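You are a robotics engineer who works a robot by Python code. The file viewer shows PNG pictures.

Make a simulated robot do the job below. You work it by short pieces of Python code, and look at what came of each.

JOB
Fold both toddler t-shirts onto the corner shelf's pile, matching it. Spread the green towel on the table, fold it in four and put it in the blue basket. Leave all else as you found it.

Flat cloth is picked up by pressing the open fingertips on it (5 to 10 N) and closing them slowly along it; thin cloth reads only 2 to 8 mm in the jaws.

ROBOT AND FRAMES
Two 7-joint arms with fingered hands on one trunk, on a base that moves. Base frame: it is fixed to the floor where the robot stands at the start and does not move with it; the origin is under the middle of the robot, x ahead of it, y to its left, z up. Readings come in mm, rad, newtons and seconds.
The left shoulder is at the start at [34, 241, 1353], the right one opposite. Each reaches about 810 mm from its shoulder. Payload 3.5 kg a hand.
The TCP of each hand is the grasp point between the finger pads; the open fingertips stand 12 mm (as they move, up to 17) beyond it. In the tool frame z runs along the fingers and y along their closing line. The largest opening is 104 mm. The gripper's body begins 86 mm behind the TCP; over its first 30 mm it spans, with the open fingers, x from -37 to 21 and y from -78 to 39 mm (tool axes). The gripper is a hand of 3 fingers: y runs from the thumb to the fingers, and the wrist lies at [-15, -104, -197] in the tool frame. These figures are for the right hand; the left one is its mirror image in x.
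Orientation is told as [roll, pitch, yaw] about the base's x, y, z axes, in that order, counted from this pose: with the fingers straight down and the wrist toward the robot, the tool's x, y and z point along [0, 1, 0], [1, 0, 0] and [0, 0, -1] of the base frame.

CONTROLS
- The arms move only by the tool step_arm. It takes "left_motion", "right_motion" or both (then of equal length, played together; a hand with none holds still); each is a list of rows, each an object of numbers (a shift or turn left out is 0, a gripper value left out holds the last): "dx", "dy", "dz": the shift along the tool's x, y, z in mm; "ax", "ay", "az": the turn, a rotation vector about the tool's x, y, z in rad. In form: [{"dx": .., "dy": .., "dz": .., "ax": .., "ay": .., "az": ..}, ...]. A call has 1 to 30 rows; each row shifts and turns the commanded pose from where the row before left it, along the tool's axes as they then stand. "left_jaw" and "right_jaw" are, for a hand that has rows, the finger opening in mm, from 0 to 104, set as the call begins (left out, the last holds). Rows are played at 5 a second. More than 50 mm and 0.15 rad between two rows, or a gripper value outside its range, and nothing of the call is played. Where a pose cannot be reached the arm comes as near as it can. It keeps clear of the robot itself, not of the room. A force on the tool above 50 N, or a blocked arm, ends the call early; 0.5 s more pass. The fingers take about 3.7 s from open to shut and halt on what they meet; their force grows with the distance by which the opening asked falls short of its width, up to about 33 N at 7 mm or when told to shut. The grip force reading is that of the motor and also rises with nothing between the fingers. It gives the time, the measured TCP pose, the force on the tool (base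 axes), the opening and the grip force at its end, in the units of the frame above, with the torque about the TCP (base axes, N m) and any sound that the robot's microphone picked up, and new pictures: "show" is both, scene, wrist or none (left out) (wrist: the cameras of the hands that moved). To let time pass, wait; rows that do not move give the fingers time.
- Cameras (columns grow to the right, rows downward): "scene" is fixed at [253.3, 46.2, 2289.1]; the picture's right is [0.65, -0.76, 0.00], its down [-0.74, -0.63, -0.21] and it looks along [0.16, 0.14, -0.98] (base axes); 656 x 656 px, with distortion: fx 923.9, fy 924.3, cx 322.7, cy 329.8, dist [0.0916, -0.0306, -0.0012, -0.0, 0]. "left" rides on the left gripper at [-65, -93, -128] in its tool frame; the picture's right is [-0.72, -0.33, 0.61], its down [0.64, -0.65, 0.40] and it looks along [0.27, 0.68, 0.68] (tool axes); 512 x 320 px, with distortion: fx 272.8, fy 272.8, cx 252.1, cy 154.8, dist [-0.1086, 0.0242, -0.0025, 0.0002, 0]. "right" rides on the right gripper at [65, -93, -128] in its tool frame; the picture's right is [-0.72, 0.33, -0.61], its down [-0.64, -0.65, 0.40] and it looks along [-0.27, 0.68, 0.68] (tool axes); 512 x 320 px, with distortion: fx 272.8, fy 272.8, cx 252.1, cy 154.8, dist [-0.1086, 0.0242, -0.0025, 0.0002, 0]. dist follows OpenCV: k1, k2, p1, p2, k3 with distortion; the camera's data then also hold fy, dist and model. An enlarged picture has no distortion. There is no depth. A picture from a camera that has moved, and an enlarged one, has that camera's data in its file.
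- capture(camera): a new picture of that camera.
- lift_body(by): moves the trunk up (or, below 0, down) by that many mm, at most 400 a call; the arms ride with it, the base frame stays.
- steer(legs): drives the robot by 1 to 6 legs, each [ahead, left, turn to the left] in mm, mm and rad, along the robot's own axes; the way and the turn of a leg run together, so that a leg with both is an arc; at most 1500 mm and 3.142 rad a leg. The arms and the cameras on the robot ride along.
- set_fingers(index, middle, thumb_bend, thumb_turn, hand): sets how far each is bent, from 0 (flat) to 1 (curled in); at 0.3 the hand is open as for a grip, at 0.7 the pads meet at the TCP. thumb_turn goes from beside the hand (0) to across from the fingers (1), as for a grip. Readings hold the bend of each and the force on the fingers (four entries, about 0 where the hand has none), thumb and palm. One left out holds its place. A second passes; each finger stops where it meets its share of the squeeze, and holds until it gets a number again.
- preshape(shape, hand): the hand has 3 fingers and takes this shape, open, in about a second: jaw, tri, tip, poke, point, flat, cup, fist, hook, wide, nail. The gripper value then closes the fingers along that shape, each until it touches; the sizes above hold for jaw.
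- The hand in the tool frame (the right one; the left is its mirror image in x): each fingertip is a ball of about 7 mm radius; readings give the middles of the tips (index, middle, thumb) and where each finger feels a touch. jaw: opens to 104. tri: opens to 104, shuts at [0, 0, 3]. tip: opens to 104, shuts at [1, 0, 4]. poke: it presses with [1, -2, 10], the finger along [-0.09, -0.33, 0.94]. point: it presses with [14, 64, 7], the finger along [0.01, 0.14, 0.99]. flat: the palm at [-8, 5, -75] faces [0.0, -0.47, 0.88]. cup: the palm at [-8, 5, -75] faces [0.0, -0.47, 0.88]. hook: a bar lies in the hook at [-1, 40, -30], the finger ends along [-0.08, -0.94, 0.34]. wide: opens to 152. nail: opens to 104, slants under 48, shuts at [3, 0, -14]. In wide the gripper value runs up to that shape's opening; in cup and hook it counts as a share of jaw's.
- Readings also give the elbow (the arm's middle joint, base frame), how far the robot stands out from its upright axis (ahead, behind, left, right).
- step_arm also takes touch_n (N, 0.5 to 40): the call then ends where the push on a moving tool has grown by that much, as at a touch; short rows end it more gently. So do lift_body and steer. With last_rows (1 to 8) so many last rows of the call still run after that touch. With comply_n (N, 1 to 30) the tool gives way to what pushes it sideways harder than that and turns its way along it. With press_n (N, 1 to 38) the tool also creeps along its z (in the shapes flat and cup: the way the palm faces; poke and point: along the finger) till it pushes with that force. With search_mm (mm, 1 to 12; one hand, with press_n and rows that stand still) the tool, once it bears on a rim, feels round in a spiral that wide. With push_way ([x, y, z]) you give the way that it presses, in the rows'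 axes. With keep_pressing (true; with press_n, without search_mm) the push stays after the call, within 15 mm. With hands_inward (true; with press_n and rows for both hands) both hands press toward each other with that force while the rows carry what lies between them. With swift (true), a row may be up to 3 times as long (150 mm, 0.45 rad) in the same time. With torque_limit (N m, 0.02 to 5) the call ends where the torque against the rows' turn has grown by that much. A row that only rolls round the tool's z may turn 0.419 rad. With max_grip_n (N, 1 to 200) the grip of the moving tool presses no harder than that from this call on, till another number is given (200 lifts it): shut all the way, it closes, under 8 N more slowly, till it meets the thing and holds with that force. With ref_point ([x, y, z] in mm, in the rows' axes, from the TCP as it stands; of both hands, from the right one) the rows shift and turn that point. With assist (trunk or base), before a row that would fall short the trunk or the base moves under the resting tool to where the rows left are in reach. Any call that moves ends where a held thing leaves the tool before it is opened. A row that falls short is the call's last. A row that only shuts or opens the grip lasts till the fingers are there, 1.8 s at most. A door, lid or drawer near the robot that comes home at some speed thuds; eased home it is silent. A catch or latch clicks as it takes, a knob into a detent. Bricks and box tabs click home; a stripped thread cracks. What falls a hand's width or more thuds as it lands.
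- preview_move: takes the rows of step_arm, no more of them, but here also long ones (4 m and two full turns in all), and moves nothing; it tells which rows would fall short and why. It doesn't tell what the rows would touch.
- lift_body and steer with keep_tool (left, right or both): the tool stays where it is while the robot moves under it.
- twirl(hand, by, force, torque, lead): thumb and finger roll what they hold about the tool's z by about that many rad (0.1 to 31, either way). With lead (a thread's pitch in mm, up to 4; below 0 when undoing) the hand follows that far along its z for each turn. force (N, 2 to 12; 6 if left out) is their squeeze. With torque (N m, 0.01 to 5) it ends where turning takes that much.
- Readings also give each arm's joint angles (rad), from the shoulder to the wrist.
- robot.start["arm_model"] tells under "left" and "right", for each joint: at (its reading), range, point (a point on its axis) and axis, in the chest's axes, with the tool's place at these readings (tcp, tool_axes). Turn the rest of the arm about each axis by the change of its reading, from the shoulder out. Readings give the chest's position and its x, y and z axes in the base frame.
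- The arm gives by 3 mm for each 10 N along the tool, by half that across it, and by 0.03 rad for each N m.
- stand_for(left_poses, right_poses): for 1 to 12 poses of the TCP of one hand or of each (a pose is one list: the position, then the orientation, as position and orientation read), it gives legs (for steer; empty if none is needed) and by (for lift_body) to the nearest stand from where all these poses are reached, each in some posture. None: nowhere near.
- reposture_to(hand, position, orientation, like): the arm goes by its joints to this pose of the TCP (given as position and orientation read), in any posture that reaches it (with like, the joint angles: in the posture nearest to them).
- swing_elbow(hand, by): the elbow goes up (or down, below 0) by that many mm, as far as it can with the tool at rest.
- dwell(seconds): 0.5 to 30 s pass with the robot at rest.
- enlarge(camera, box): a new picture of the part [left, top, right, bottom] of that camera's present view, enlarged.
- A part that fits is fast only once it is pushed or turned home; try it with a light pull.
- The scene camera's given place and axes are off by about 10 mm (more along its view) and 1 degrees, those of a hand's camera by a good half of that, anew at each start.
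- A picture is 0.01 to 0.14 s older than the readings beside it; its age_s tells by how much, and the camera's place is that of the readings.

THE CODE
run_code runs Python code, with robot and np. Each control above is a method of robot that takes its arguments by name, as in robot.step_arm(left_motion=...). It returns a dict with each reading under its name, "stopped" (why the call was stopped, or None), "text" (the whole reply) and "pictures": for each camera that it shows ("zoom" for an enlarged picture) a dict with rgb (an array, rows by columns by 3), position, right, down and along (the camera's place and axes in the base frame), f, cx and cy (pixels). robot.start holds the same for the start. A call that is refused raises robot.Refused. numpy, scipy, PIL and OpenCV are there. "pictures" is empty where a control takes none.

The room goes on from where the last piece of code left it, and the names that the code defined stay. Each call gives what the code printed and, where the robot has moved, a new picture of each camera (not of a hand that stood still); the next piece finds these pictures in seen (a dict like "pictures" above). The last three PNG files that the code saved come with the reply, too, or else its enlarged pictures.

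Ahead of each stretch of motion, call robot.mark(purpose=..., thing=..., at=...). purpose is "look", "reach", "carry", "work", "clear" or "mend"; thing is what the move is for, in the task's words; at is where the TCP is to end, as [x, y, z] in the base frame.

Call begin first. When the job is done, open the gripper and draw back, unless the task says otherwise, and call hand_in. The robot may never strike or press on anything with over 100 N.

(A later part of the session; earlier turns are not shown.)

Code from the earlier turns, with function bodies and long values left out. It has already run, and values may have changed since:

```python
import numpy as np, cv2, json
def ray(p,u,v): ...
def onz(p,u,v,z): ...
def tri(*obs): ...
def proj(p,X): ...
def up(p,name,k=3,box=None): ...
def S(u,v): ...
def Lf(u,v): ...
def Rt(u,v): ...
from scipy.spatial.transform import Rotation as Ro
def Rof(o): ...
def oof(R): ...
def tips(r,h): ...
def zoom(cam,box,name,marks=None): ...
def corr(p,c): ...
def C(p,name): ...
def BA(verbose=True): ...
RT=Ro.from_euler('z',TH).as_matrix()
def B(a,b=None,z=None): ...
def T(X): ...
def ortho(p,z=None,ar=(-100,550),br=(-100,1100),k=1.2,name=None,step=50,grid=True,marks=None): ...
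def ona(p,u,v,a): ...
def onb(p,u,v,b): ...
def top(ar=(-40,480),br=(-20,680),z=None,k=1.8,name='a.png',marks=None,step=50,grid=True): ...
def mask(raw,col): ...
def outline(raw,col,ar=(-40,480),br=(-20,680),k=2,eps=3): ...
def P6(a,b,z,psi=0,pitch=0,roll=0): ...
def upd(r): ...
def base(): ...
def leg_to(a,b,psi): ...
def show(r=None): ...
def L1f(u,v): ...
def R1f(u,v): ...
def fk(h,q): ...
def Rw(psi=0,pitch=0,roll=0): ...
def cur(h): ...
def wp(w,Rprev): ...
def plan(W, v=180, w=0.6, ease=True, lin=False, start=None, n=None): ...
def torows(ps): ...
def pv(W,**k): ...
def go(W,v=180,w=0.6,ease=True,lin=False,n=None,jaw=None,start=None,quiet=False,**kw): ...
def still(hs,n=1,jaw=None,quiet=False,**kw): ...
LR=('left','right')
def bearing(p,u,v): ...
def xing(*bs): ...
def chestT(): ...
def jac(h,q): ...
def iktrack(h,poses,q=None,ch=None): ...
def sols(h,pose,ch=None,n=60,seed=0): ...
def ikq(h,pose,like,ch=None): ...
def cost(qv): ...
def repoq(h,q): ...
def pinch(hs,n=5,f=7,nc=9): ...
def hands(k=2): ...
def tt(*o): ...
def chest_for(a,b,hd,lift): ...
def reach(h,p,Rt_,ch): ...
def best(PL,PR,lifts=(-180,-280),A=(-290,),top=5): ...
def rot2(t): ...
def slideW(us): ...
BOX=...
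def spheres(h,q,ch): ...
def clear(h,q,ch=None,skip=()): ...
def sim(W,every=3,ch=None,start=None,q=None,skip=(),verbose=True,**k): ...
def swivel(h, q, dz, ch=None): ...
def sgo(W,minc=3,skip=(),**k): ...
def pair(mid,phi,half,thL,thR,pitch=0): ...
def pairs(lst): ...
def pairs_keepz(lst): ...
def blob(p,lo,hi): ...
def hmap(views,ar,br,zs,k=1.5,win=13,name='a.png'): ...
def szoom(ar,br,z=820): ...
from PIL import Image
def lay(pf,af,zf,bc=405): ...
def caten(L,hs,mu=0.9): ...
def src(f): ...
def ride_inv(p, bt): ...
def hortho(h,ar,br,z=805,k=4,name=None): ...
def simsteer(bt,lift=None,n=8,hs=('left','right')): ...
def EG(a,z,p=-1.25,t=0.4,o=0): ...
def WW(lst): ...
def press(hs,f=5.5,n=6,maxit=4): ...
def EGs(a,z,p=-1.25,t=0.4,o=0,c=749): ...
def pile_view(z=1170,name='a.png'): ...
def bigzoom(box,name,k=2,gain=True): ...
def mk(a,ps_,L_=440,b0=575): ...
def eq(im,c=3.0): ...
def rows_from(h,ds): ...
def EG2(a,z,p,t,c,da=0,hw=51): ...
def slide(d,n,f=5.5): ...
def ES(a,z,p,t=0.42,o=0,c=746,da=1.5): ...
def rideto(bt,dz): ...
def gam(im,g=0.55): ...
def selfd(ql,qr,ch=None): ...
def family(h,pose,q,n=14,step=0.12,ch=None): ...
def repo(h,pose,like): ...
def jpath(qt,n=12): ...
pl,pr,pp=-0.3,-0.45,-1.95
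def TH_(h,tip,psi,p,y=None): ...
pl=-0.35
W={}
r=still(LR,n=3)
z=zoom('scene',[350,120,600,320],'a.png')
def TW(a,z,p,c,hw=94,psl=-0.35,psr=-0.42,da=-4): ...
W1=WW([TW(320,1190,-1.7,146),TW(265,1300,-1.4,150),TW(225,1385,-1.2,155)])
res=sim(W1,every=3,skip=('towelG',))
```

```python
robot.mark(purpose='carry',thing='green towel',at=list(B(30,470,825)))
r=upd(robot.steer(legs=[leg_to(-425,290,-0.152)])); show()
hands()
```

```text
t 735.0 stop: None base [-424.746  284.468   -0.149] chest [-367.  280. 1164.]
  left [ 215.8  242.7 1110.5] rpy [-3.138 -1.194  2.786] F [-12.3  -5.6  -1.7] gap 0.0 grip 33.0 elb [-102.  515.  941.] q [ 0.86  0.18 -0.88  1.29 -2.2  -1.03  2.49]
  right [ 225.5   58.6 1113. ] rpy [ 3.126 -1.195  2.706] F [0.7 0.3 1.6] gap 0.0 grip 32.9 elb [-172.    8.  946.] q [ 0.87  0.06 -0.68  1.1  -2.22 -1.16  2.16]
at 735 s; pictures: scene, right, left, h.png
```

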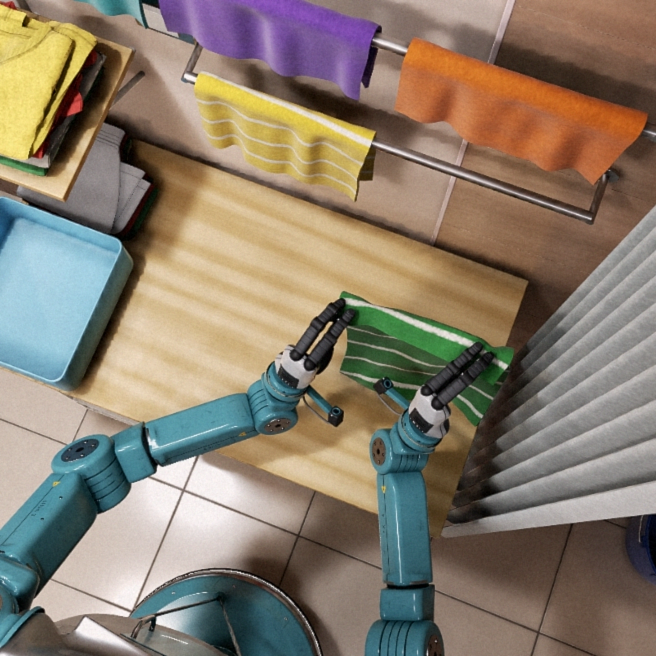

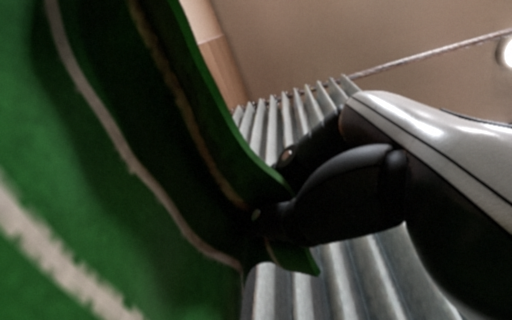

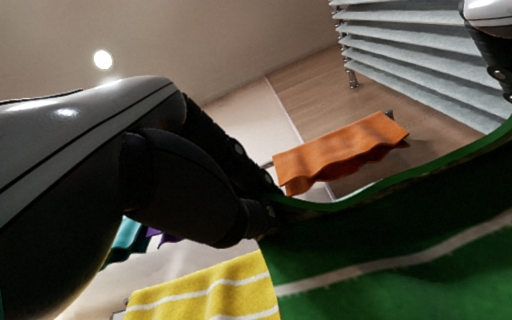

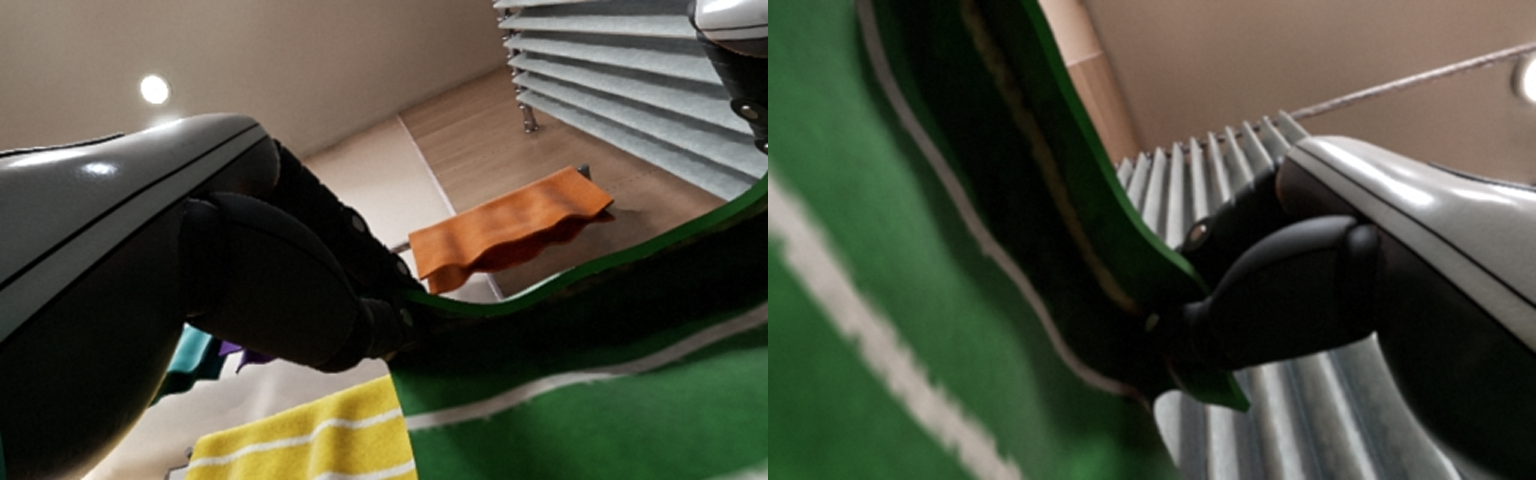

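```python
BOX.pop('towelG'); BOX['rail']=([392,-15,1226],[457,540,1246])
z=zoom('scene',[310,260,540,490],'a.png')
bt=(-330,365,0)
def TW(a,z,p,c=375,hw=94,psl=-0.35,psr=-0.15,da=-4): return (a+da,c+hw,z,psl,p,0),(a-da,c-hw,z,psr,p,0)
x=TW(270,1190,-1.3); W1={'left':[ride_inv(x[0],bt)],'right':[ride_inv(x[1],bt)]}; print(np.round(W1['left'],2),np.round(W1['right'],2))
W1={h:[(W1[h][0][0]*.3+cur(h)[0][0]*.7,W1[h][0][1]*.25+cur(h)[0][1]*.75,1168,(W1[h][0][3]+(-0.35 if h=='left' else -0.44))/2,-1.7,0)]+W1[h] for h in LR}
res=sim(W1,every=2); print(min(selfd(a[0],b[0]) for a,b in zip(res['left'][0],res['right'][0])))
print(np.round(caten(345,[330,300,260,220,180,140,100,60,25],0.5)))
```

```text
[[ 180.09  298.84 1190.     -0.5    -1.3     0.  ]] [[ 160.09  111.74 1190.     -0.3    -1.3     0.  ]]
left min clearance (56, 'elbow', 'basket') row 6 of 7 max err 0 end q [ 0.96  0.6  -0.7   2.17 -0.31 -0.75  1.08] elb [-90. 638. 994.]
   0 [ 216.  243. 1110.] elb [-102.  515.  941.] q [ 0.86  0.18 -0.88  1.29 -2.2  -1.03  2.49] err 0 0.0 (74, 'fore', 'table')
   2 [ 209.  251. 1154.] elb [-114.  537.  932.] q [ 0.79  0.24 -0.73  1.63 -1.96 -0.65  2.24] err 0 0.0 (83, 'elbow', 'basket')
   4 [ 198.  267. 1179.] elb [-132.  536.  917.] q [ 0.7   0.21 -0.51  1.92 -1.06 -0.34  1.33] err 0 0.0 (95, 'elbow', 'basket')
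   6 [ 184.  292. 1189.] elb [-93. 623. 980.] q [ 0.91  0.54 -0.68  2.13 -0.43 -0.69  1.11] err 0 0.0 (56, 'elbow', 'basket')
   7 [ 180.  299. 1190.] elb [-90. 638. 994.] q [ 0.96  0.6  -0.7   2.17 -0.31 -0.75  1.08] err 0 0.0 (64, 'elbow', 'basket')
right min clearance (78, 'fore', 'curtain') row 0 of 7 max err 0 end q [ 0.62 -0.34 -0.39  2.04 -0.9  -0.72  0.37] elb [-220.  126.  921.]
   0 [ 226.   59. 1113.] elb [-172.    7.  946.] q [ 0.87  0.06 -0.68  1.1  -2.22 -1.16  2.16] err 0 0.0 (78, 'fore', 'curtain')
   2 [ 214.   66. 1154.] elb [-193.   11.  926.] q [ 0.77  0.05 -0.56  1.48 -2.03 -0.81  1.86] err 0 0.0 (97, 'fore', 'curtain')
   4 [ 193.   82. 1179.] elb [-219.   86.  910.] q [ 0.63 -0.21 -0.33  1.79 -1.61 -0.43  1.21] err 0 0.0 (119, 'wrist', 'curtain')
   6 [ 167.  105. 1189.] elb [-222.  123.  918.] q [ 0.61 -0.33 -0.36  2.   -0.96 -0.63  0.45] err 0 0.0 (141, 'hand', 'curtain')
   7 [ 160.  112. 1190.] elb [-220.  126.  921.] q [ 0.62 -0.34 -0.39  2.04 -0.9  -0.72  0.37] err 0 0.0 (147, 'hand', 'curtain')
(23, 'cam', 'wrist')
[[ 35. 330.]
 [ 87. 300.]
 [144. 260.]
 [193. 220.]
 [235. 180.]
 [271. 140.]
 [302. 100.]
 [325.  60.]
 [340.  25.]]
at 738 s; pictures: a.png
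```

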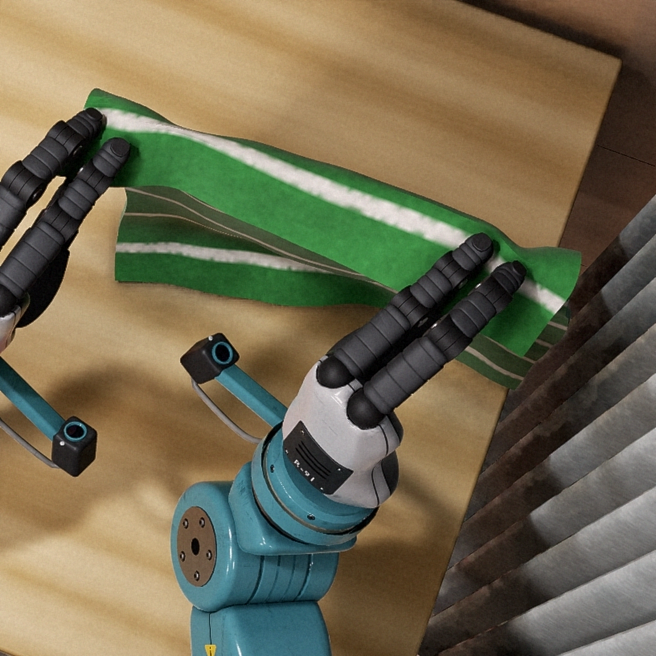

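```python
r=sgo(W1,v=140)
ch=chest_for(*bt,-190)
for h in LR:
    q=np.array(r[h+'_joint angles']); b0=np.array(base())
    print(h,[clear(h,q,chest_for(*(b0+(np.array(bt)-b0)*u),-190)) for u in (0.25,.5,.75,1)])
hands()
```

```text
left min clearance (56, 'elbow', 'basket') row 6 of 7 max err 0 end q [ 0.96  0.6  -0.7   2.17 -0.31 -0.75  1.08] elb [-90. 638. 994.]
right min clearance (78, 'fore', 'curtain') row 0 of 7 max err 0 end q [ 0.62 -0.34 -0.39  2.04 -0.9  -0.72  0.37] elb [-220.  126.  921.]
t 742.0 stop: None base [-425.157  284.504   -0.149] chest [-367.  280. 1164.]
  left [ 180.2  299.1 1189.9] rpy [-0.011 -1.302 -0.488] F [-8.6 -4.4 -1.6] gap 0.0 grip 33.0 elb [ -89.  643. 1001.] q [ 0.98  0.63 -0.74  2.17 -0.33 -0.76  1.14]
  right [ 159.7  112.  1190.5] rpy [-0.014 -1.305 -0.288] F [0.9 1.  0.9] gap 0.0 grip 32.9 elb [-180.   18.  938.] q [ 0.83  0.02 -0.65  2.04 -0.89 -1.07  0.73]
left [(62, 'elbow', 'basket'), (56, 'elbow', 'basket'), (51, 'elbow', 'basket'), (47, 'elbow', 'basket')]
right [(132, 'elbow', 'table'), (109, 'elbow', 'table'), (91, 'elbow', 'table'), (78, 'elbow', 'table')]
at 742 s; pictures: scene, right, left, h.png
```

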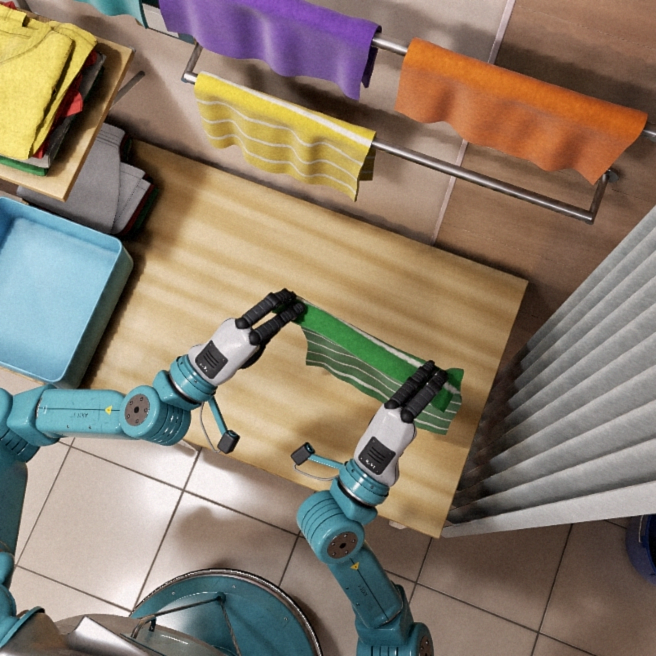

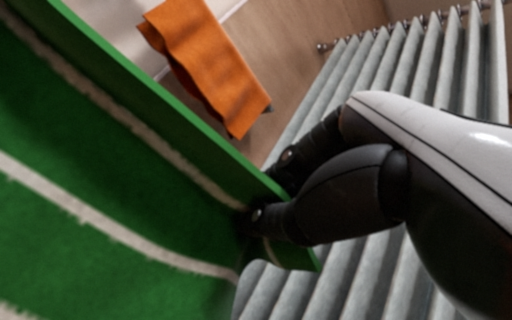

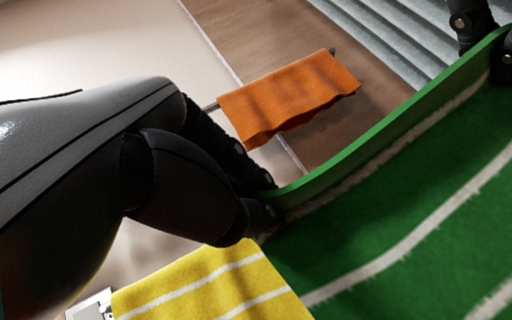

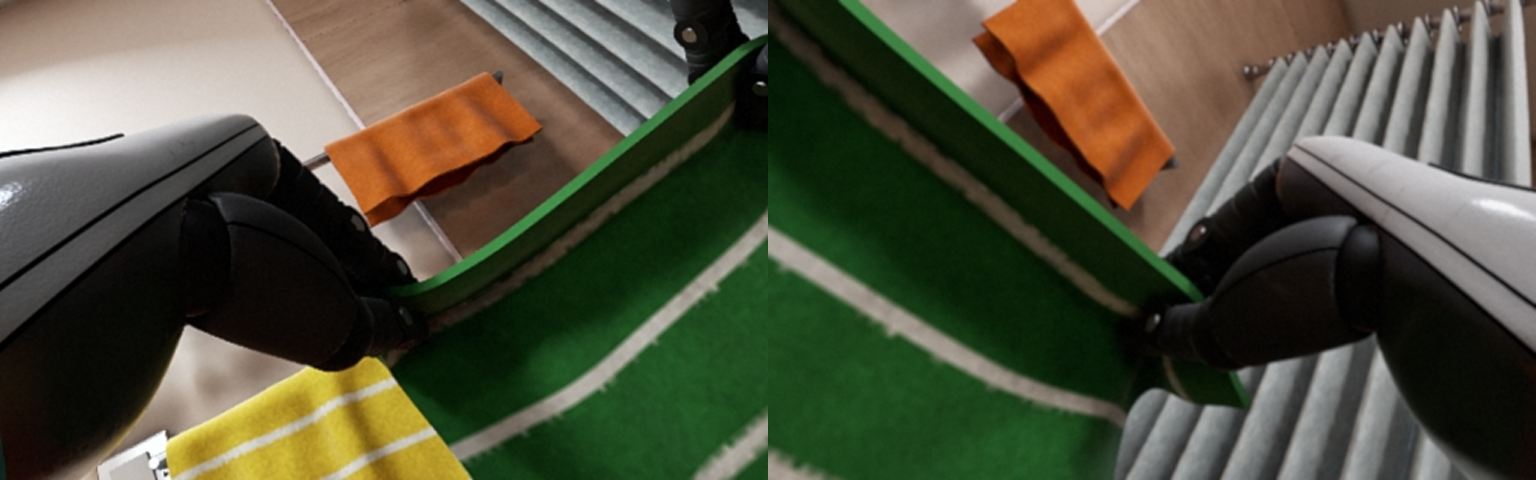

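```python
zA=robot.enlarge(camera='scene',box=[280,270,480,470])['pictures']['zoom']; Image.fromarray(zA['rgb']).save('a.png'); stA=(base(),cur('left')[0],cur('right')[0])
r=upd(robot.steer(legs=[leg_to(*bt)])); show()
zB=robot.enlarge(camera='scene',box=[140,160,360,380])['pictures']['zoom']; Image.fromarray(zB['rgb']).save('b.png')
```

```text
t 747.1 stop: None base [-330.908  369.463   -0.003] chest [-272.  367. 1164.]
  left [ 266.6  467.  1190.3] rpy [-0.009 -1.302 -0.343] F [-8.7 -5.6 -2. ] gap 0.0 grip 33.2 elb [ -50.  768. 1001.] q [ 0.98  0.63 -0.74  2.17 -0.33 -0.75  1.14]
  right [ 273.5  278.8 1190. ] rpy [ 0.012 -1.3   -0.165] F [0.3 1.9 0.4] gap 0.0 grip 33.4 elb [-48. 137. 938.] q [ 0.83  0.02 -0.65  2.04 -0.89 -1.08  0.73]
at 747 s; pictures: scene, right, left, a.png, b.png
```

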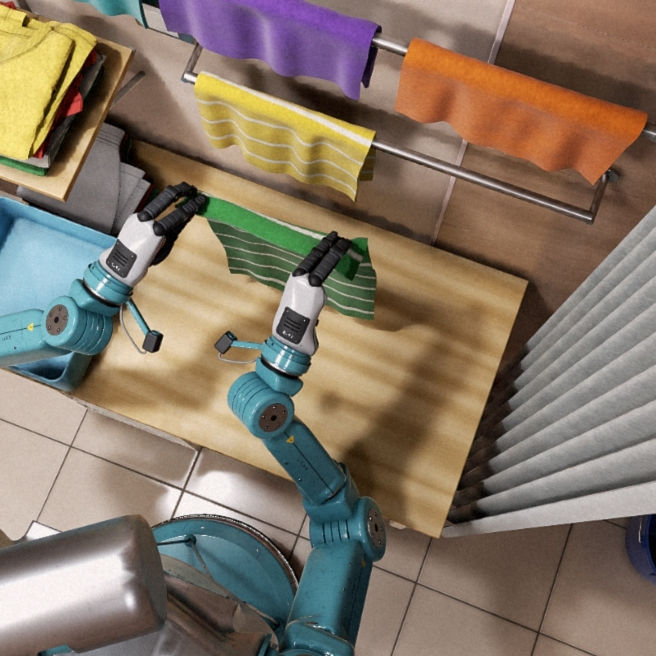

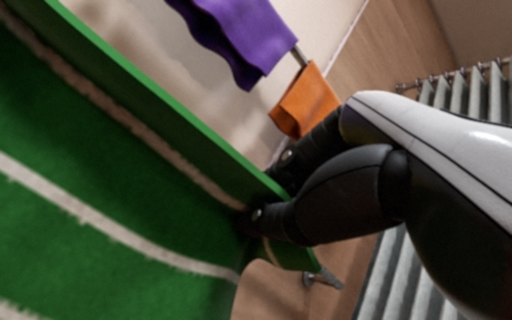

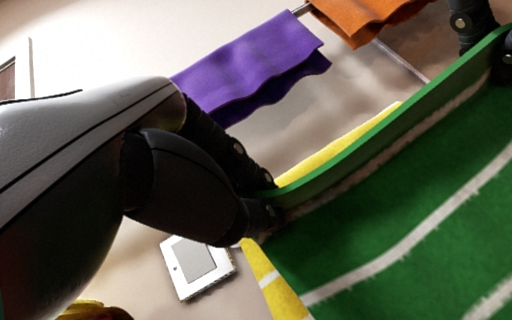

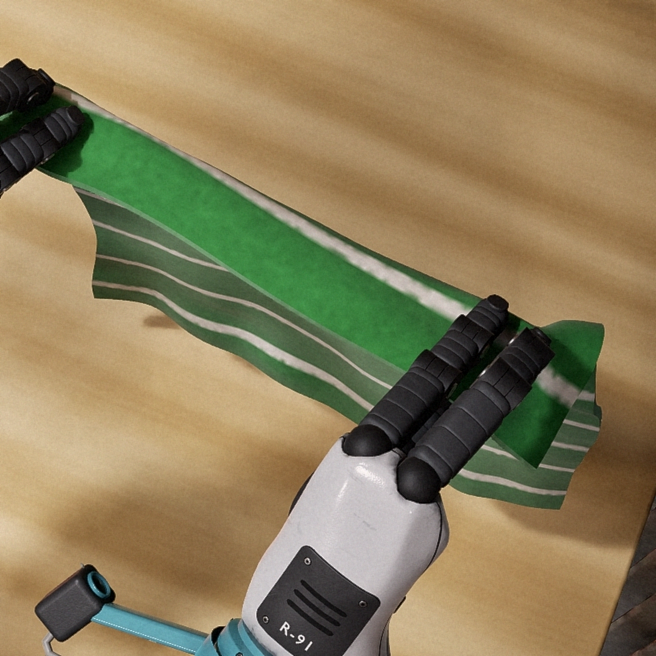

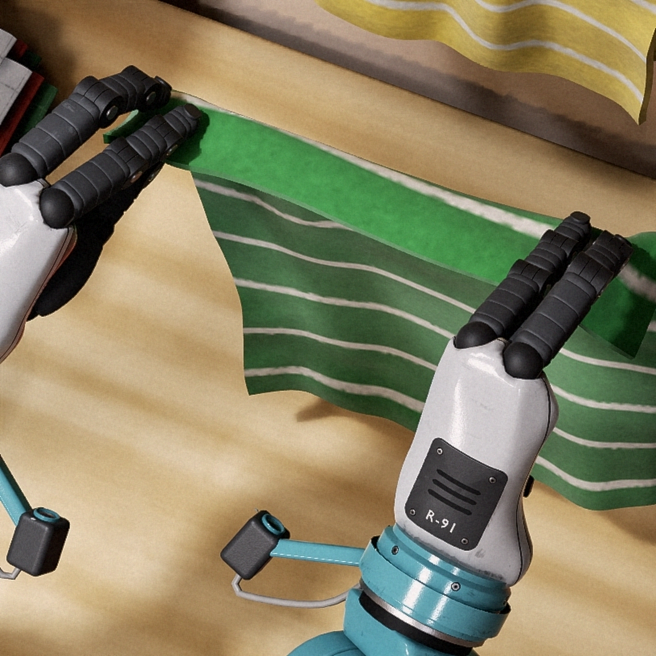

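```python
zB=robot.enlarge(camera='scene',box=[180,160,400,380])['pictures']['zoom']; Image.fromarray(zB['rgb']).save('b.png')
def rel(z,u,v,bs):
    o,d=ray(C(z,'scene'),u,v); o=T(o); d=d@RT; Rz=Ro.from_euler('z',-bs[2]).as_matrix()
    return Rz@(o-np.array([bs[0],bs[1],0])),Rz@d
def two(a,b):
    s=np.linalg.lstsq(np.stack([a[1],-b[1]],1),b[0]-a[0],rcond=None)[0]; return a[0]+s[0]*a[1],b[0]+s[1]*b[1]
k=656/220; b0=base()
for ua,ub in (((94,297),((230-180)*k,(272-160)*k)),((560,508),((374-180)*k,(319-160)*k))):
    p1,p2=two(rel(zA,*ua,stA[0]),rel(zB,*ub,b0)); print((p1+[b0[0],b0[1],0]).round(),(p2+[b0[0],b0[1],0]).round())
```

```text
[266. 461. 878.] [268. 459. 878.]
[297. 217. 810.] [295. 219. 810.]
at 750 s; pictures: b.png
```

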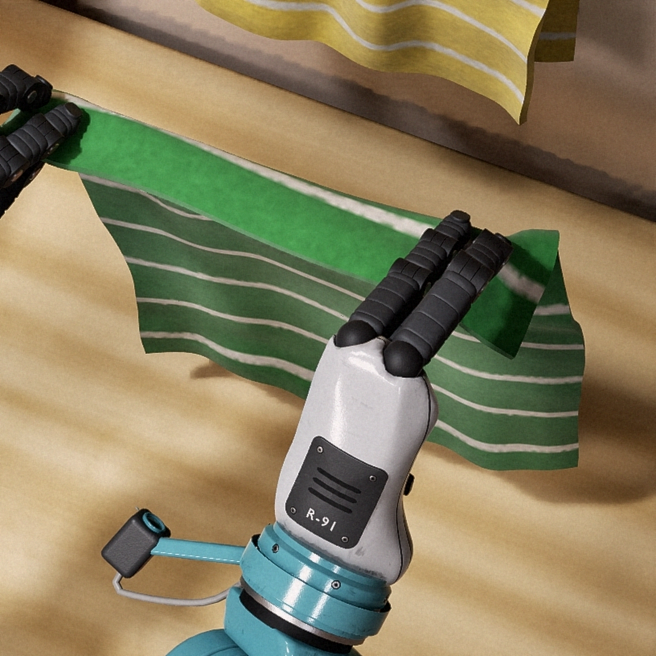

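```python
def TW(a,z,p,c=373,hw=94,psl=-0.35,psr=-0.15,da=-4): return (a+da,c+hw,z,psl,p,0),(a-da,c-hw,z,psr,p,0)
cv=caten(345,[330,300,260,220,180,140,100,60,25,12],0.3); print(np.round(cv))
a0=366
ps=np.interp([c[1] for c in cv],[12,140,330],[-0.5,-0.8,-1.25])
psr_=np.interp([c[1] for c in cv],[12,330],[0.15,-0.15])
LAY=[TW(a0+4-d,810+h,p,psr=s) for (d,h),p,s in zip(cv,ps,psr_)]
W2=WW([TW(320,1186,-1.3),TW(a0,1176,-1.3)])
res=sim(WW([TW(320,1186,-1.3),TW(a0,1176,-1.3),TW(a0,1156,-1.28)]+LAY),every=3); print(min(selfd(a[0],b[0]) for a,b in zip(res['left'][0],res['right'][0])))
```

```text
[[ 30. 330.]
 [ 77. 300.]
 [132. 260.]
 [180. 220.]
 [223. 180.]
 [262. 140.]
 [295. 100.]
 [322.  60.]
 [339.  25.]
 [343.  12.]]
left min clearance (31, 'fing', 'towelY') row 4 of 18 max err 22 end q [-0.21  0.58 -0.68  2.46 -0.5  -0.84  0.73] elb [-325.  757.  908.]
   0 [ 267.  467. 1190.] elb [ -50.  768. 1002.] q [ 0.98  0.63 -0.74  2.17 -0.33 -0.75  1.14] err 0 0.0 (47, 'elbow', 'basket')
   3 [ 359.  467. 1179.] elb [ -21.  732. 1009.] q [ 1.07  0.49 -0.73  1.76 -0.4  -0.49  1.19] err 0 0.0 (34, 'fing', 'towelY')
   6 [ 297.  467. 1115.] elb [-62. 763. 982.] q [ 0.9   0.61 -0.76  2.03 -0.38 -0.65  1.16] err 0 0.0 (37, 'elbow', 'basket')
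   9 [ 212.  467. 1052.] elb [-111.  793.  966.] q [ 0.7   0.73 -0.82  2.33 -0.38 -0.86  1.13] err 0 0.0 (50, 'fore', 'basket')
   12 [133. 467. 981.] elb [-170.  798.  940.] q [ 0.43  0.75 -0.84  2.47 -0.48 -0.93  1.08] err 11 0.01 (77, 'fore', 'basket')
   15 [ 64. 467. 900.] elb [-284.  761.  901.] q [-0.05  0.59 -0.67  2.47 -0.54 -0.79  0.82] err 20 0.03 (84, 'wrist', 'basket')
   18 [ 23. 467. 822.] elb [-325.  757.  908.] q [-0.21  0.58 -0.68  2.46 -0.5  -0.84  0.73] err 0 0.0 (67, 'thumb', 'unit')
right min clearance (27, 'fing', 'towelY') row 4 of 18 max err 0 end q [-0.09  0.46 -0.87  2.41 -0.76 -1.09  0.9 ] elb [-307.   11.  886.]
   0 [ 273.  279. 1190.] elb [-48. 137. 938.] q [ 0.83  0.02 -0.65  2.04 -0.89 -1.08  0.73] err 0 0.0 (78, 'elbow', 'table')
   3 [ 367.  279. 1179.] elb [-19. 142. 969.] q [ 0.97 -0.   -0.59  1.64 -0.93 -0.87  0.95] err 0 0.0 (30, 'fing', 'towelY')
   6 [ 305.  279. 1115.] elb [-68. 129. 921.] q [ 0.75  0.05 -0.64  1.92 -0.88 -0.99  0.85] err 0 0.0 (71, 'elbow', 'table')
   9 [ 220.  279. 1052.] elb [-134.  107.  883.] q [ 0.5   0.13 -0.71  2.23 -0.82 -1.12  0.74] err 0 0.0 (89, 'elbow', 'table')
   12 [141. 279. 981.] elb [-210.   79.  865.] q [ 0.24  0.23 -0.79  2.42 -0.83 -1.18  0.74] err 0 0.0 (132, 'fore', 'table')
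   15 [ 72. 279. 900.] elb [-279.   41.  871.] q [ 0.01  0.36 -0.86  2.48 -0.84 -1.15  0.83] err 0 0.0 (136, 'hand', 'table')
   18 [ 31. 279. 822.] elb [-307.   11.  886.] q [-0.09  0.46 -0.87  2.41 -0.76 -1.09  0.9 ] err 0 0.0 (75, 'hand', 'table')
(50, 'cam', 'cam')
at 750 s; pictures: none, as the robot has not moved
```

```python
ps=np.interp([c[1] for c in cv],[12,60,140,330],[-0.75,-0.98,-1.15,-1.28])
psl_=np.interp([c[1] for c in cv],[12,330],[-0.25,-0.35])
LAY=[TW(a0+4-d,810+h,p,psr=s,psl=sl) for (d,h),p,s,sl in zip(cv,ps,psr_,psl_)]
res=sim(WW([TW(320,1186,-1.3),TW(a0,1176,-1.3),TW(a0,1156,-1.28)]+LAY),every=3); print(min(selfd(a[0],b[0]) for a,b in zip(res['left'][0],res['right'][0])))
```

```text
left min clearance (24, 'fore', 'basket') row 8 of 19 max err 0 end q [-0.3   0.57 -0.75  2.32 -1.2  -0.69  1.3 ] elb [-350.  753.  914.]
   0 [ 267.  467. 1190.] elb [ -50.  768. 1002.] q [ 0.98  0.63 -0.74  2.17 -0.33 -0.75  1.14] err 0 0.0 (47, 'elbow', 'basket')
   3 [ 357.  467. 1180.] elb [ -21.  733. 1009.] q [ 1.07  0.49 -0.73  1.77 -0.39 -0.5   1.19] err 0 0.0 (36, 'fing', 'towelY')
   6 [ 301.  467. 1118.] elb [-69. 747. 964.] q [ 0.83  0.54 -0.7   1.99 -0.52 -0.57  1.2 ] err 0 0.0 (27, 'elbow', 'basket')
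   9 [ 218.  467. 1057.] elb [-142.  761.  923.] q [ 0.51  0.59 -0.69  2.25 -0.71 -0.65  1.21] err 0 0.0 (35, 'fore', 'basket')
   12 [141. 467. 989.] elb [-236.  759.  899.] q [ 0.13  0.58 -0.68  2.36 -1.07 -0.62  1.33] err 0 0.0 (65, 'wrist', 'basket')
   15 [ 72. 467. 911.] elb [-318.  757.  906.] q [-0.18  0.58 -0.7   2.35 -1.45 -0.61  1.54] err 0 0.0 (88, 'wrist', 'basket')
   18 [ 27. 467. 834.] elb [-351.  754.  915.] q [-0.3   0.57 -0.74  2.32 -1.29 -0.67  1.37] err 0 0.0 (63, 'thumb', 'unit')
   19 [ 23. 467. 822.] elb [-350.  753.  914.] q [-0.3   0.57 -0.75  2.32 -1.2  -0.69  1.3 ] err 0 0.0 (59, 'thumb', 'unit')
right min clearance (26, 'fing', 'towelY') row 4 of 19 max err 0 end q [-0.16  0.52 -0.91  2.28 -1.23 -0.9   1.3 ] elb [-324.   -4.  897.]
   0 [ 273.  279. 1190.] elb [-48. 137. 938.] q [ 0.83  0.02 -0.65  2.04 -0.89 -1.08  0.73] err 0 0.0 (78, 'elbow', 'table')
   3 [ 365.  279. 1180.] elb [-19. 142. 968.] q [ 0.97 -0.   -0.59  1.65 -0.93 -0.88  0.94] err 0 0.0 (31, 'fing', 'towelY')
   6 [ 309.  279. 1118.] elb [-70. 125. 920.] q [ 0.74  0.06 -0.64  1.88 -0.99 -0.92  0.95] err 0 0.0 (70, 'elbow', 'table')
   9 [ 226.  279. 1057.] elb [-146.   95.  879.] q [ 0.46  0.17 -0.73  2.14 -1.08 -0.95  0.98] err 0 0.0 (86, 'fore', 'table')
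   12 [149. 279. 989.] elb [-231.   58.  866.] q [ 0.17  0.3  -0.82  2.27 -1.29 -0.91  1.17] err 0 0.0 (121, 'wrist', 'table')
   15 [ 80. 279. 911.] elb [-296.   19.  881.] q [-0.05  0.44 -0.9   2.27 -1.48 -0.91  1.4 ] err 0 0.0 (102, 'wrist', 'table')
   18 [ 35. 279. 834.] elb [-325.   -3.  896.] q [-0.16  0.52 -0.92  2.27 -1.31 -0.9   1.35] err 0 0.0 (73, 'hand', 'table')
   19 [ 31. 279. 822.] elb [-324.   -4.  897.] q [-0.16  0.52 -0.91  2.28 -1.23 -0.9   1.3 ] err 0 0.0 (66, 'hand', 'table')
(50, 'cam', 'cam')
at 750 s; pictures: none, as the robot has not moved
```

```python
robot.mark(purpose='work',thing='green towel',at=list(B(27,467,822)))
r=sgo(WW([TW(320,1186,-1.3),TW(a0,1176,-1.3),TW(a0,1156,-1.28)]+LAY[:2]),v=75)
z=zoom('scene',[170,130,410,370],'a.png')
```

```text
left min clearance (25, 'elbow', 'basket') row 12 of 15 max err 0 end q [ 0.78  0.55 -0.69  2.04 -0.53 -0.58  1.2 ] elb [-78. 750. 957.]
right min clearance (26, 'fing', 'towelY') row 8 of 15 max err 0 end q [ 0.7   0.08 -0.66  1.93 -0.99 -0.93  0.95] elb [-79. 121. 912.]
t 753.6 stop: None base [-330.588  369.776   -0.003] chest [-271.  368. 1164.]
  left [ 288.9  467.8 1109.8] rpy [ 0.011 -1.258 -0.354] F [-8.3 -5.5 -1.6] gap 0.0 grip 32.6 elb [-78. 752. 957.] q [ 0.78  0.56 -0.69  2.04 -0.53 -0.58  1.19]
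  right [ 297.1  279.8 1109.9] rpy [ 0.004 -1.26  -0.127] F [ 1.   0.9 -0.1] gap 0.0 grip 33.1 elb [-50.  80. 941.] q [ 0.85  0.23 -0.84  1.92 -0.93 -1.12  1.1 ]
at 754 s; pictures: scene, right, left, a.png
```

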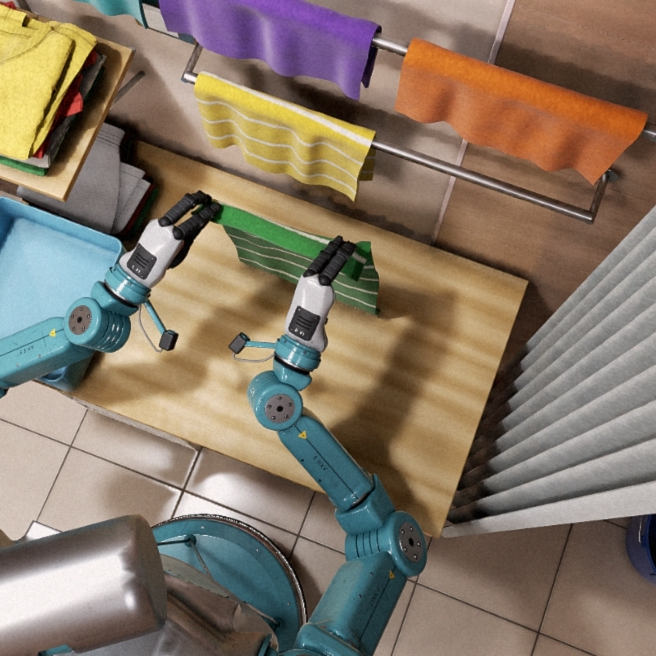

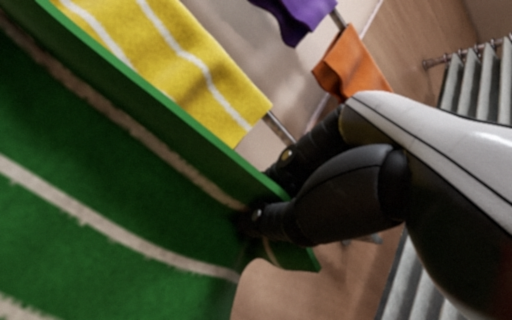

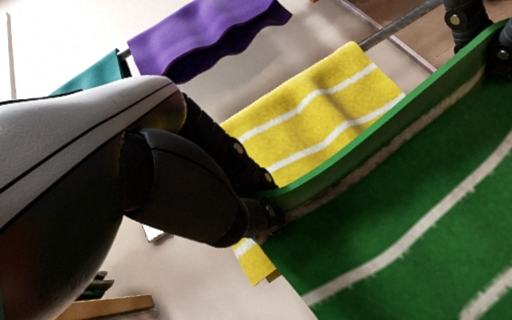

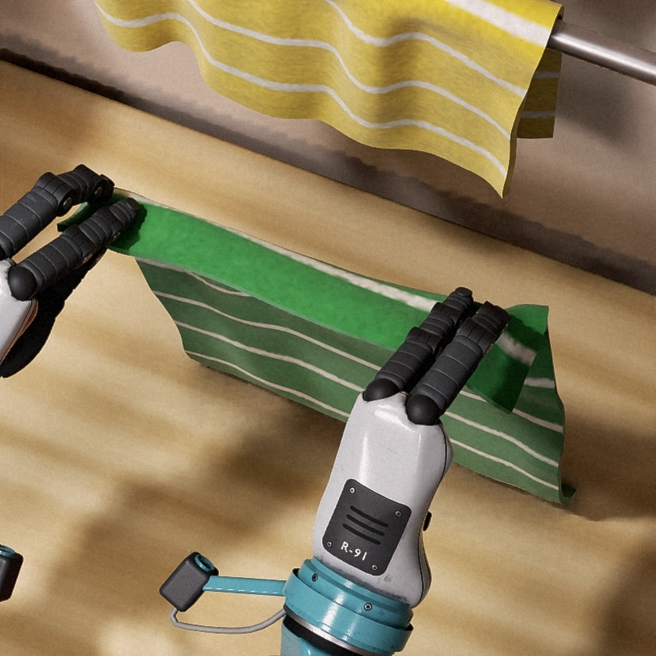

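```python
z=robot.enlarge(camera='scene',box=[340,270,410,340])['pictures']['zoom']; Image.fromarray(z['rgb']).save('b.png')
top((200,460),(180,520),803,3,'a.png',step=25)
```

```text
at 756 s; pictures: b.png, a.png
```

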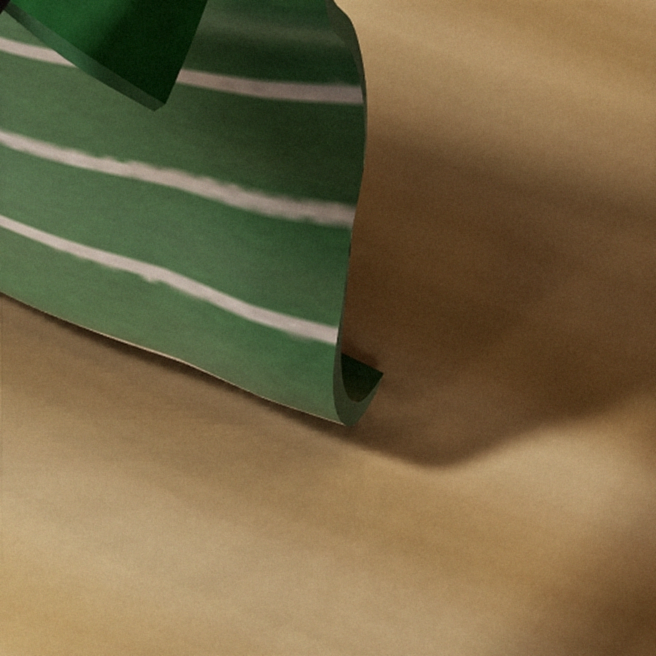

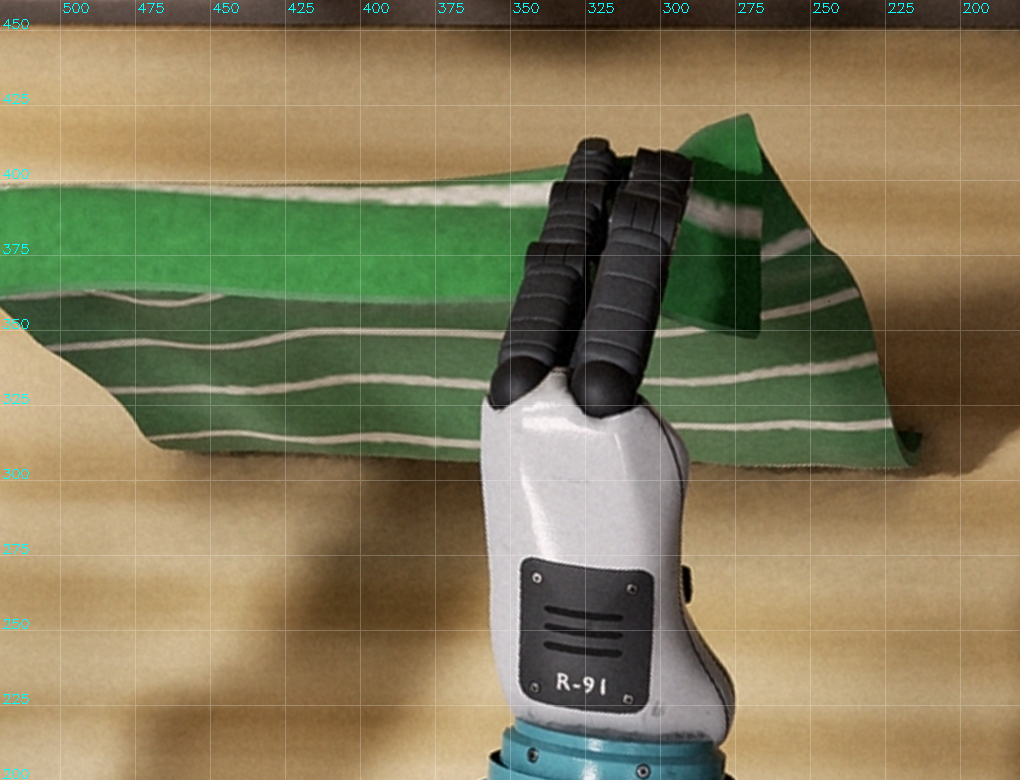

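```python
robot.mark(purpose='mend',thing='green towel',at=list(B(362,467,1135)))
cv=caten(320,[250,220,180,140,100,60,25,12],0.15); print(np.round(cv))
r=sgo(WW([TW(305,1140,-1.28),TW(366,1142,-1.28)]),v=60,quiet=True)
robot.mark(purpose='work',thing='green towel',at=list(B(50,467,822)))
r=sgo(WW([TW(364,1130,-1.28),TW(349,1110,-1.27),TW(330,1088,-1.26),TW(296,1058,-1.24)]),v=55)
top((200,460),(180,520),803,3,'a.png',step=25)
```

```text
[[ 98. 250.]
 [134. 220.]
 [179. 180.]
 [220. 140.]
 [257. 100.]
 [290.  60.]
 [311.  25.]
 [317.  12.]]
left min clearance (26, 'elbow', 'basket') row 6 of 9 max err 0 end q [ 0.98  0.46 -0.7   1.73 -0.48 -0.43  1.2 ] elb [-32. 725. 987.]
right min clearance (25, 'fing', 'towelY') row 9 of 9 max err 0 end q [ 1.03  0.15 -0.8   1.62 -0.91 -1.    1.17] elb [-11. 102. 979.]
left min clearance (-1, 'fore', 'basket') row 12 of 12 max err 0 end q [ 0.64  0.49 -0.63  1.96 -0.67 -0.45  1.23] elb [-104.  734.  927.]
right min clearance (25, 'fing', 'towelY') row 0 of 12 max err 0 end q [ 0.77  0.22 -0.87  1.84 -1.06 -1.1   1.22] elb [-68.  81. 924.]
Traceback (most recent call last):
  File "code246", line 5, in <module>
    r=sgo(WW([TW(364,1130,-1.28),TW(349,1110,-1.27),TW(330,1088,-1.26),TW(296,1058,-1.24)]),v=55)
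  File "code39", line 6, in sgo
    if m<minc or max(x[2] for x in o)>6: raise RuntimeError('not run: %s clearance %s err %.0f'%(h,m,max(x[2] for x in o)))
                                         ^^^^^^^^^^^^^^^^^^^^^^^^^^^^^^^^^^^^^^^^^^^^^^^^^^^^^^^^^^^^^^^^^^^^^^^^^^^^^^^^^^
RuntimeError: not run: left clearance -1 err 0
at 758 s; pictures: scene, right, left
```

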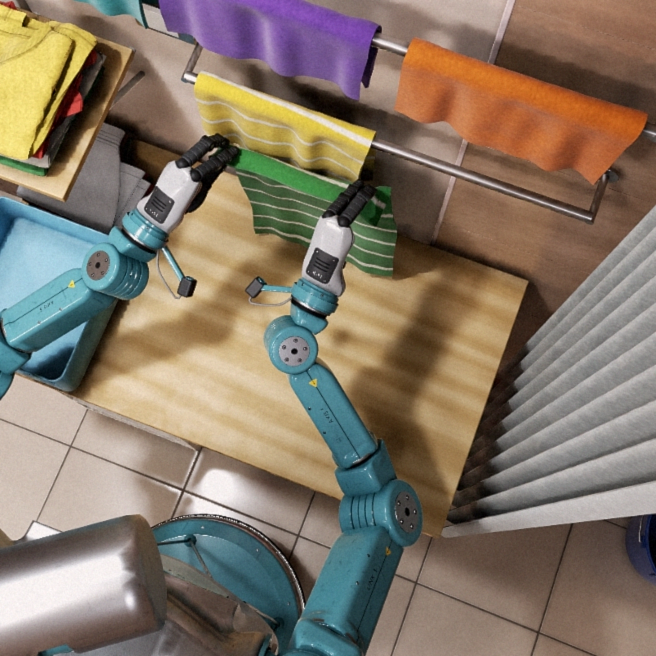

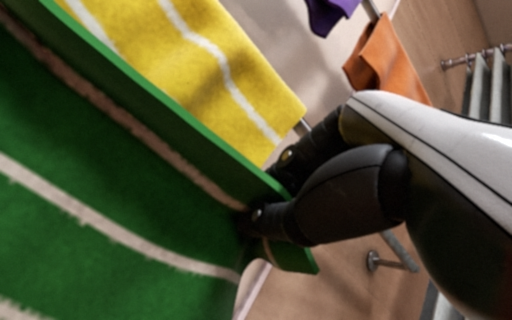

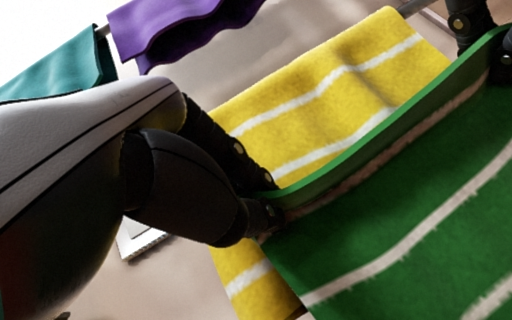

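```python
show()
PTS=[(364,1130),(349,1110),(330,1088),(290,1058),(246,1030),(198,990),(156,950),(118,910),(84,870),(62,835),(55,822)]
def mk(pit,psl):
    zs=[p[1] for p in PTS]; P=np.interp(zs,[822,870,950,1030,1088,1130],pit); S=np.interp(zs,[822,950,1058,1130],psl); Sr=np.interp(zs,[822,1130],[0.15,-0.15])
    return [TW(a,z,p,psl=s,psr=sr) for (a,z),p,s,sr in zip(PTS,P,S,Sr)]
for pit,psl in [([-0.7,-0.9,-1.0,-0.95,-1.05,-1.24],[-0.25,-0.3,-0.4,-0.35]),([-0.7,-0.9,-1.05,-1.05,-1.1,-1.24],[-0.25,-0.35,-0.5,-0.37]),([-0.7,-0.9,-1.0,-0.9,-0.95,-1.22],[-0.25,-0.25,-0.35,-0.35])]:
    res=sim(WW(mk(pit,psl)),verbose=False,v=100); print([c[0] for c in res['left'][1]])
```

```text
t 758.4 stop: None base [-330.588  369.776   -0.003] chest [-271.  368. 1164.]
  left [ 361.7  466.9 1142.4] rpy [-0.03  -1.279 -0.317] F [-8.8 -5.5 -2. ] gap 0.0 grip 33.1 elb [-32. 724. 986.] q [ 0.98  0.46 -0.7   1.74 -0.48 -0.44  1.21]
  right [ 369.9  279.1 1142. ] rpy [ 0.    -1.274 -0.148] F [0.4 0.6 0.6] gap 0.0 grip 33.4 elb [-11. 102. 979.] q [ 1.02  0.15 -0.79  1.62 -0.9  -1.    1.16]
left min clearance (26, 'elbow', 'basket') row 0 of 24 max err 0 end q [ 0.06  0.72 -1.03  2.32 -1.   -0.96  1.34] elb [-260.  788.  917.]
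right min clearance (25, 'fing', 'towelY') row 0 of 24 max err 0 end q [ 0.13  0.62 -1.1   2.27 -1.02 -1.11  1.31] elb [-249.  -26.  899.]
[26, 29, 36, 45, 52, 52, 53, 54, 55, 52, 46, 43, 46, 53, 54, 57, 62, 67, 70, 73, 77, 73, 62, 52, 48]
left min clearance (26, 'elbow', 'basket') row 0 of 24 max err 0 end q [-0.09  0.63 -0.85  2.32 -0.98 -0.83  1.22] elb [-297.  769.  907.]
right min clearance (25, 'fing', 'towelY') row 0 of 24 max err 0 end q [ 0.13  0.62 -1.11  2.27 -1.02 -1.11  1.31] elb [-248.  -26.  899.]
[26, 29, 36, 44, 51, 51, 54, 48, 42, 40, 39, 42, 44, 43, 44, 45, 50, 56, 63, 68, 74, 73, 62, 52, 47]
left min clearance (26, 'elbow', 'basket') row 0 of 24 max err 0 end q [ 0.17  0.76 -1.15  2.32 -1.   -1.04  1.4 ] elb [-237.  797.  924.]
right min clearance (24, 'fing', 'towelY') row 1 of 24 max err 0 end q [ 0.12  0.61 -1.09  2.27 -1.02 -1.1   1.31] elb [-251.  -25.  899.]
[26, 29, 34, 41, 49, 63, 60, 57, 56, 56, 51, 45, 44, 48, 56, 58, 64, 72, 75, 77, 81, 73, 62, 52, 48]
at 758 s; pictures: none, as the robot has not moved
```

```python
LAY=mk([-0.7,-0.9,-1.0,-0.95,-1.05,-1.24],[-0.25,-0.3,-0.4,-0.35])
r=sgo(WW(LAY[:5]),v=65)
top((100,460),(180,520),803,2.5,'a.png',step=25)
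z=robot.enlarge(camera='scene',box=[330,240,430,340])['pictures']['zoom']; Image.fromarray(z['rgb']).save('b.png')
```

```text
left min clearance (26, 'elbow', 'basket') row 0 of 14 max err 0 end q [ 0.83  0.75 -0.89  2.21 -0.25 -0.82  1.15] elb [-91. 797. 985.]
right min clearance (25, 'fing', 'towelY') row 0 of 14 max err 0 end q [ 0.7   0.28 -0.83  2.13 -0.66 -1.27  0.93] elb [-84.  63. 917.]
t 764.4 stop: None base [-330.588  369.776   -0.003] chest [-271.  368. 1164.]
  left [ 242.5  467.5 1029.2] rpy [ 0.009 -0.949 -0.384] F [-5.6 -3.9 -1. ] gap 0.0 grip 33.2 elb [-92. 797. 984.] q [ 0.82  0.75 -0.88  2.21 -0.25 -0.81  1.13]
  right [ 251.1  279.1 1029.5] rpy [-0.005 -0.956 -0.047] F [ 0.9  1.9 -0.6] gap 0.0 grip 33.1 elb [-84.  62. 917.] q [ 0.7   0.29 -0.84  2.12 -0.66 -1.26  0.94]
at 765 s; pictures: scene, right, left, a.png, b.png
```

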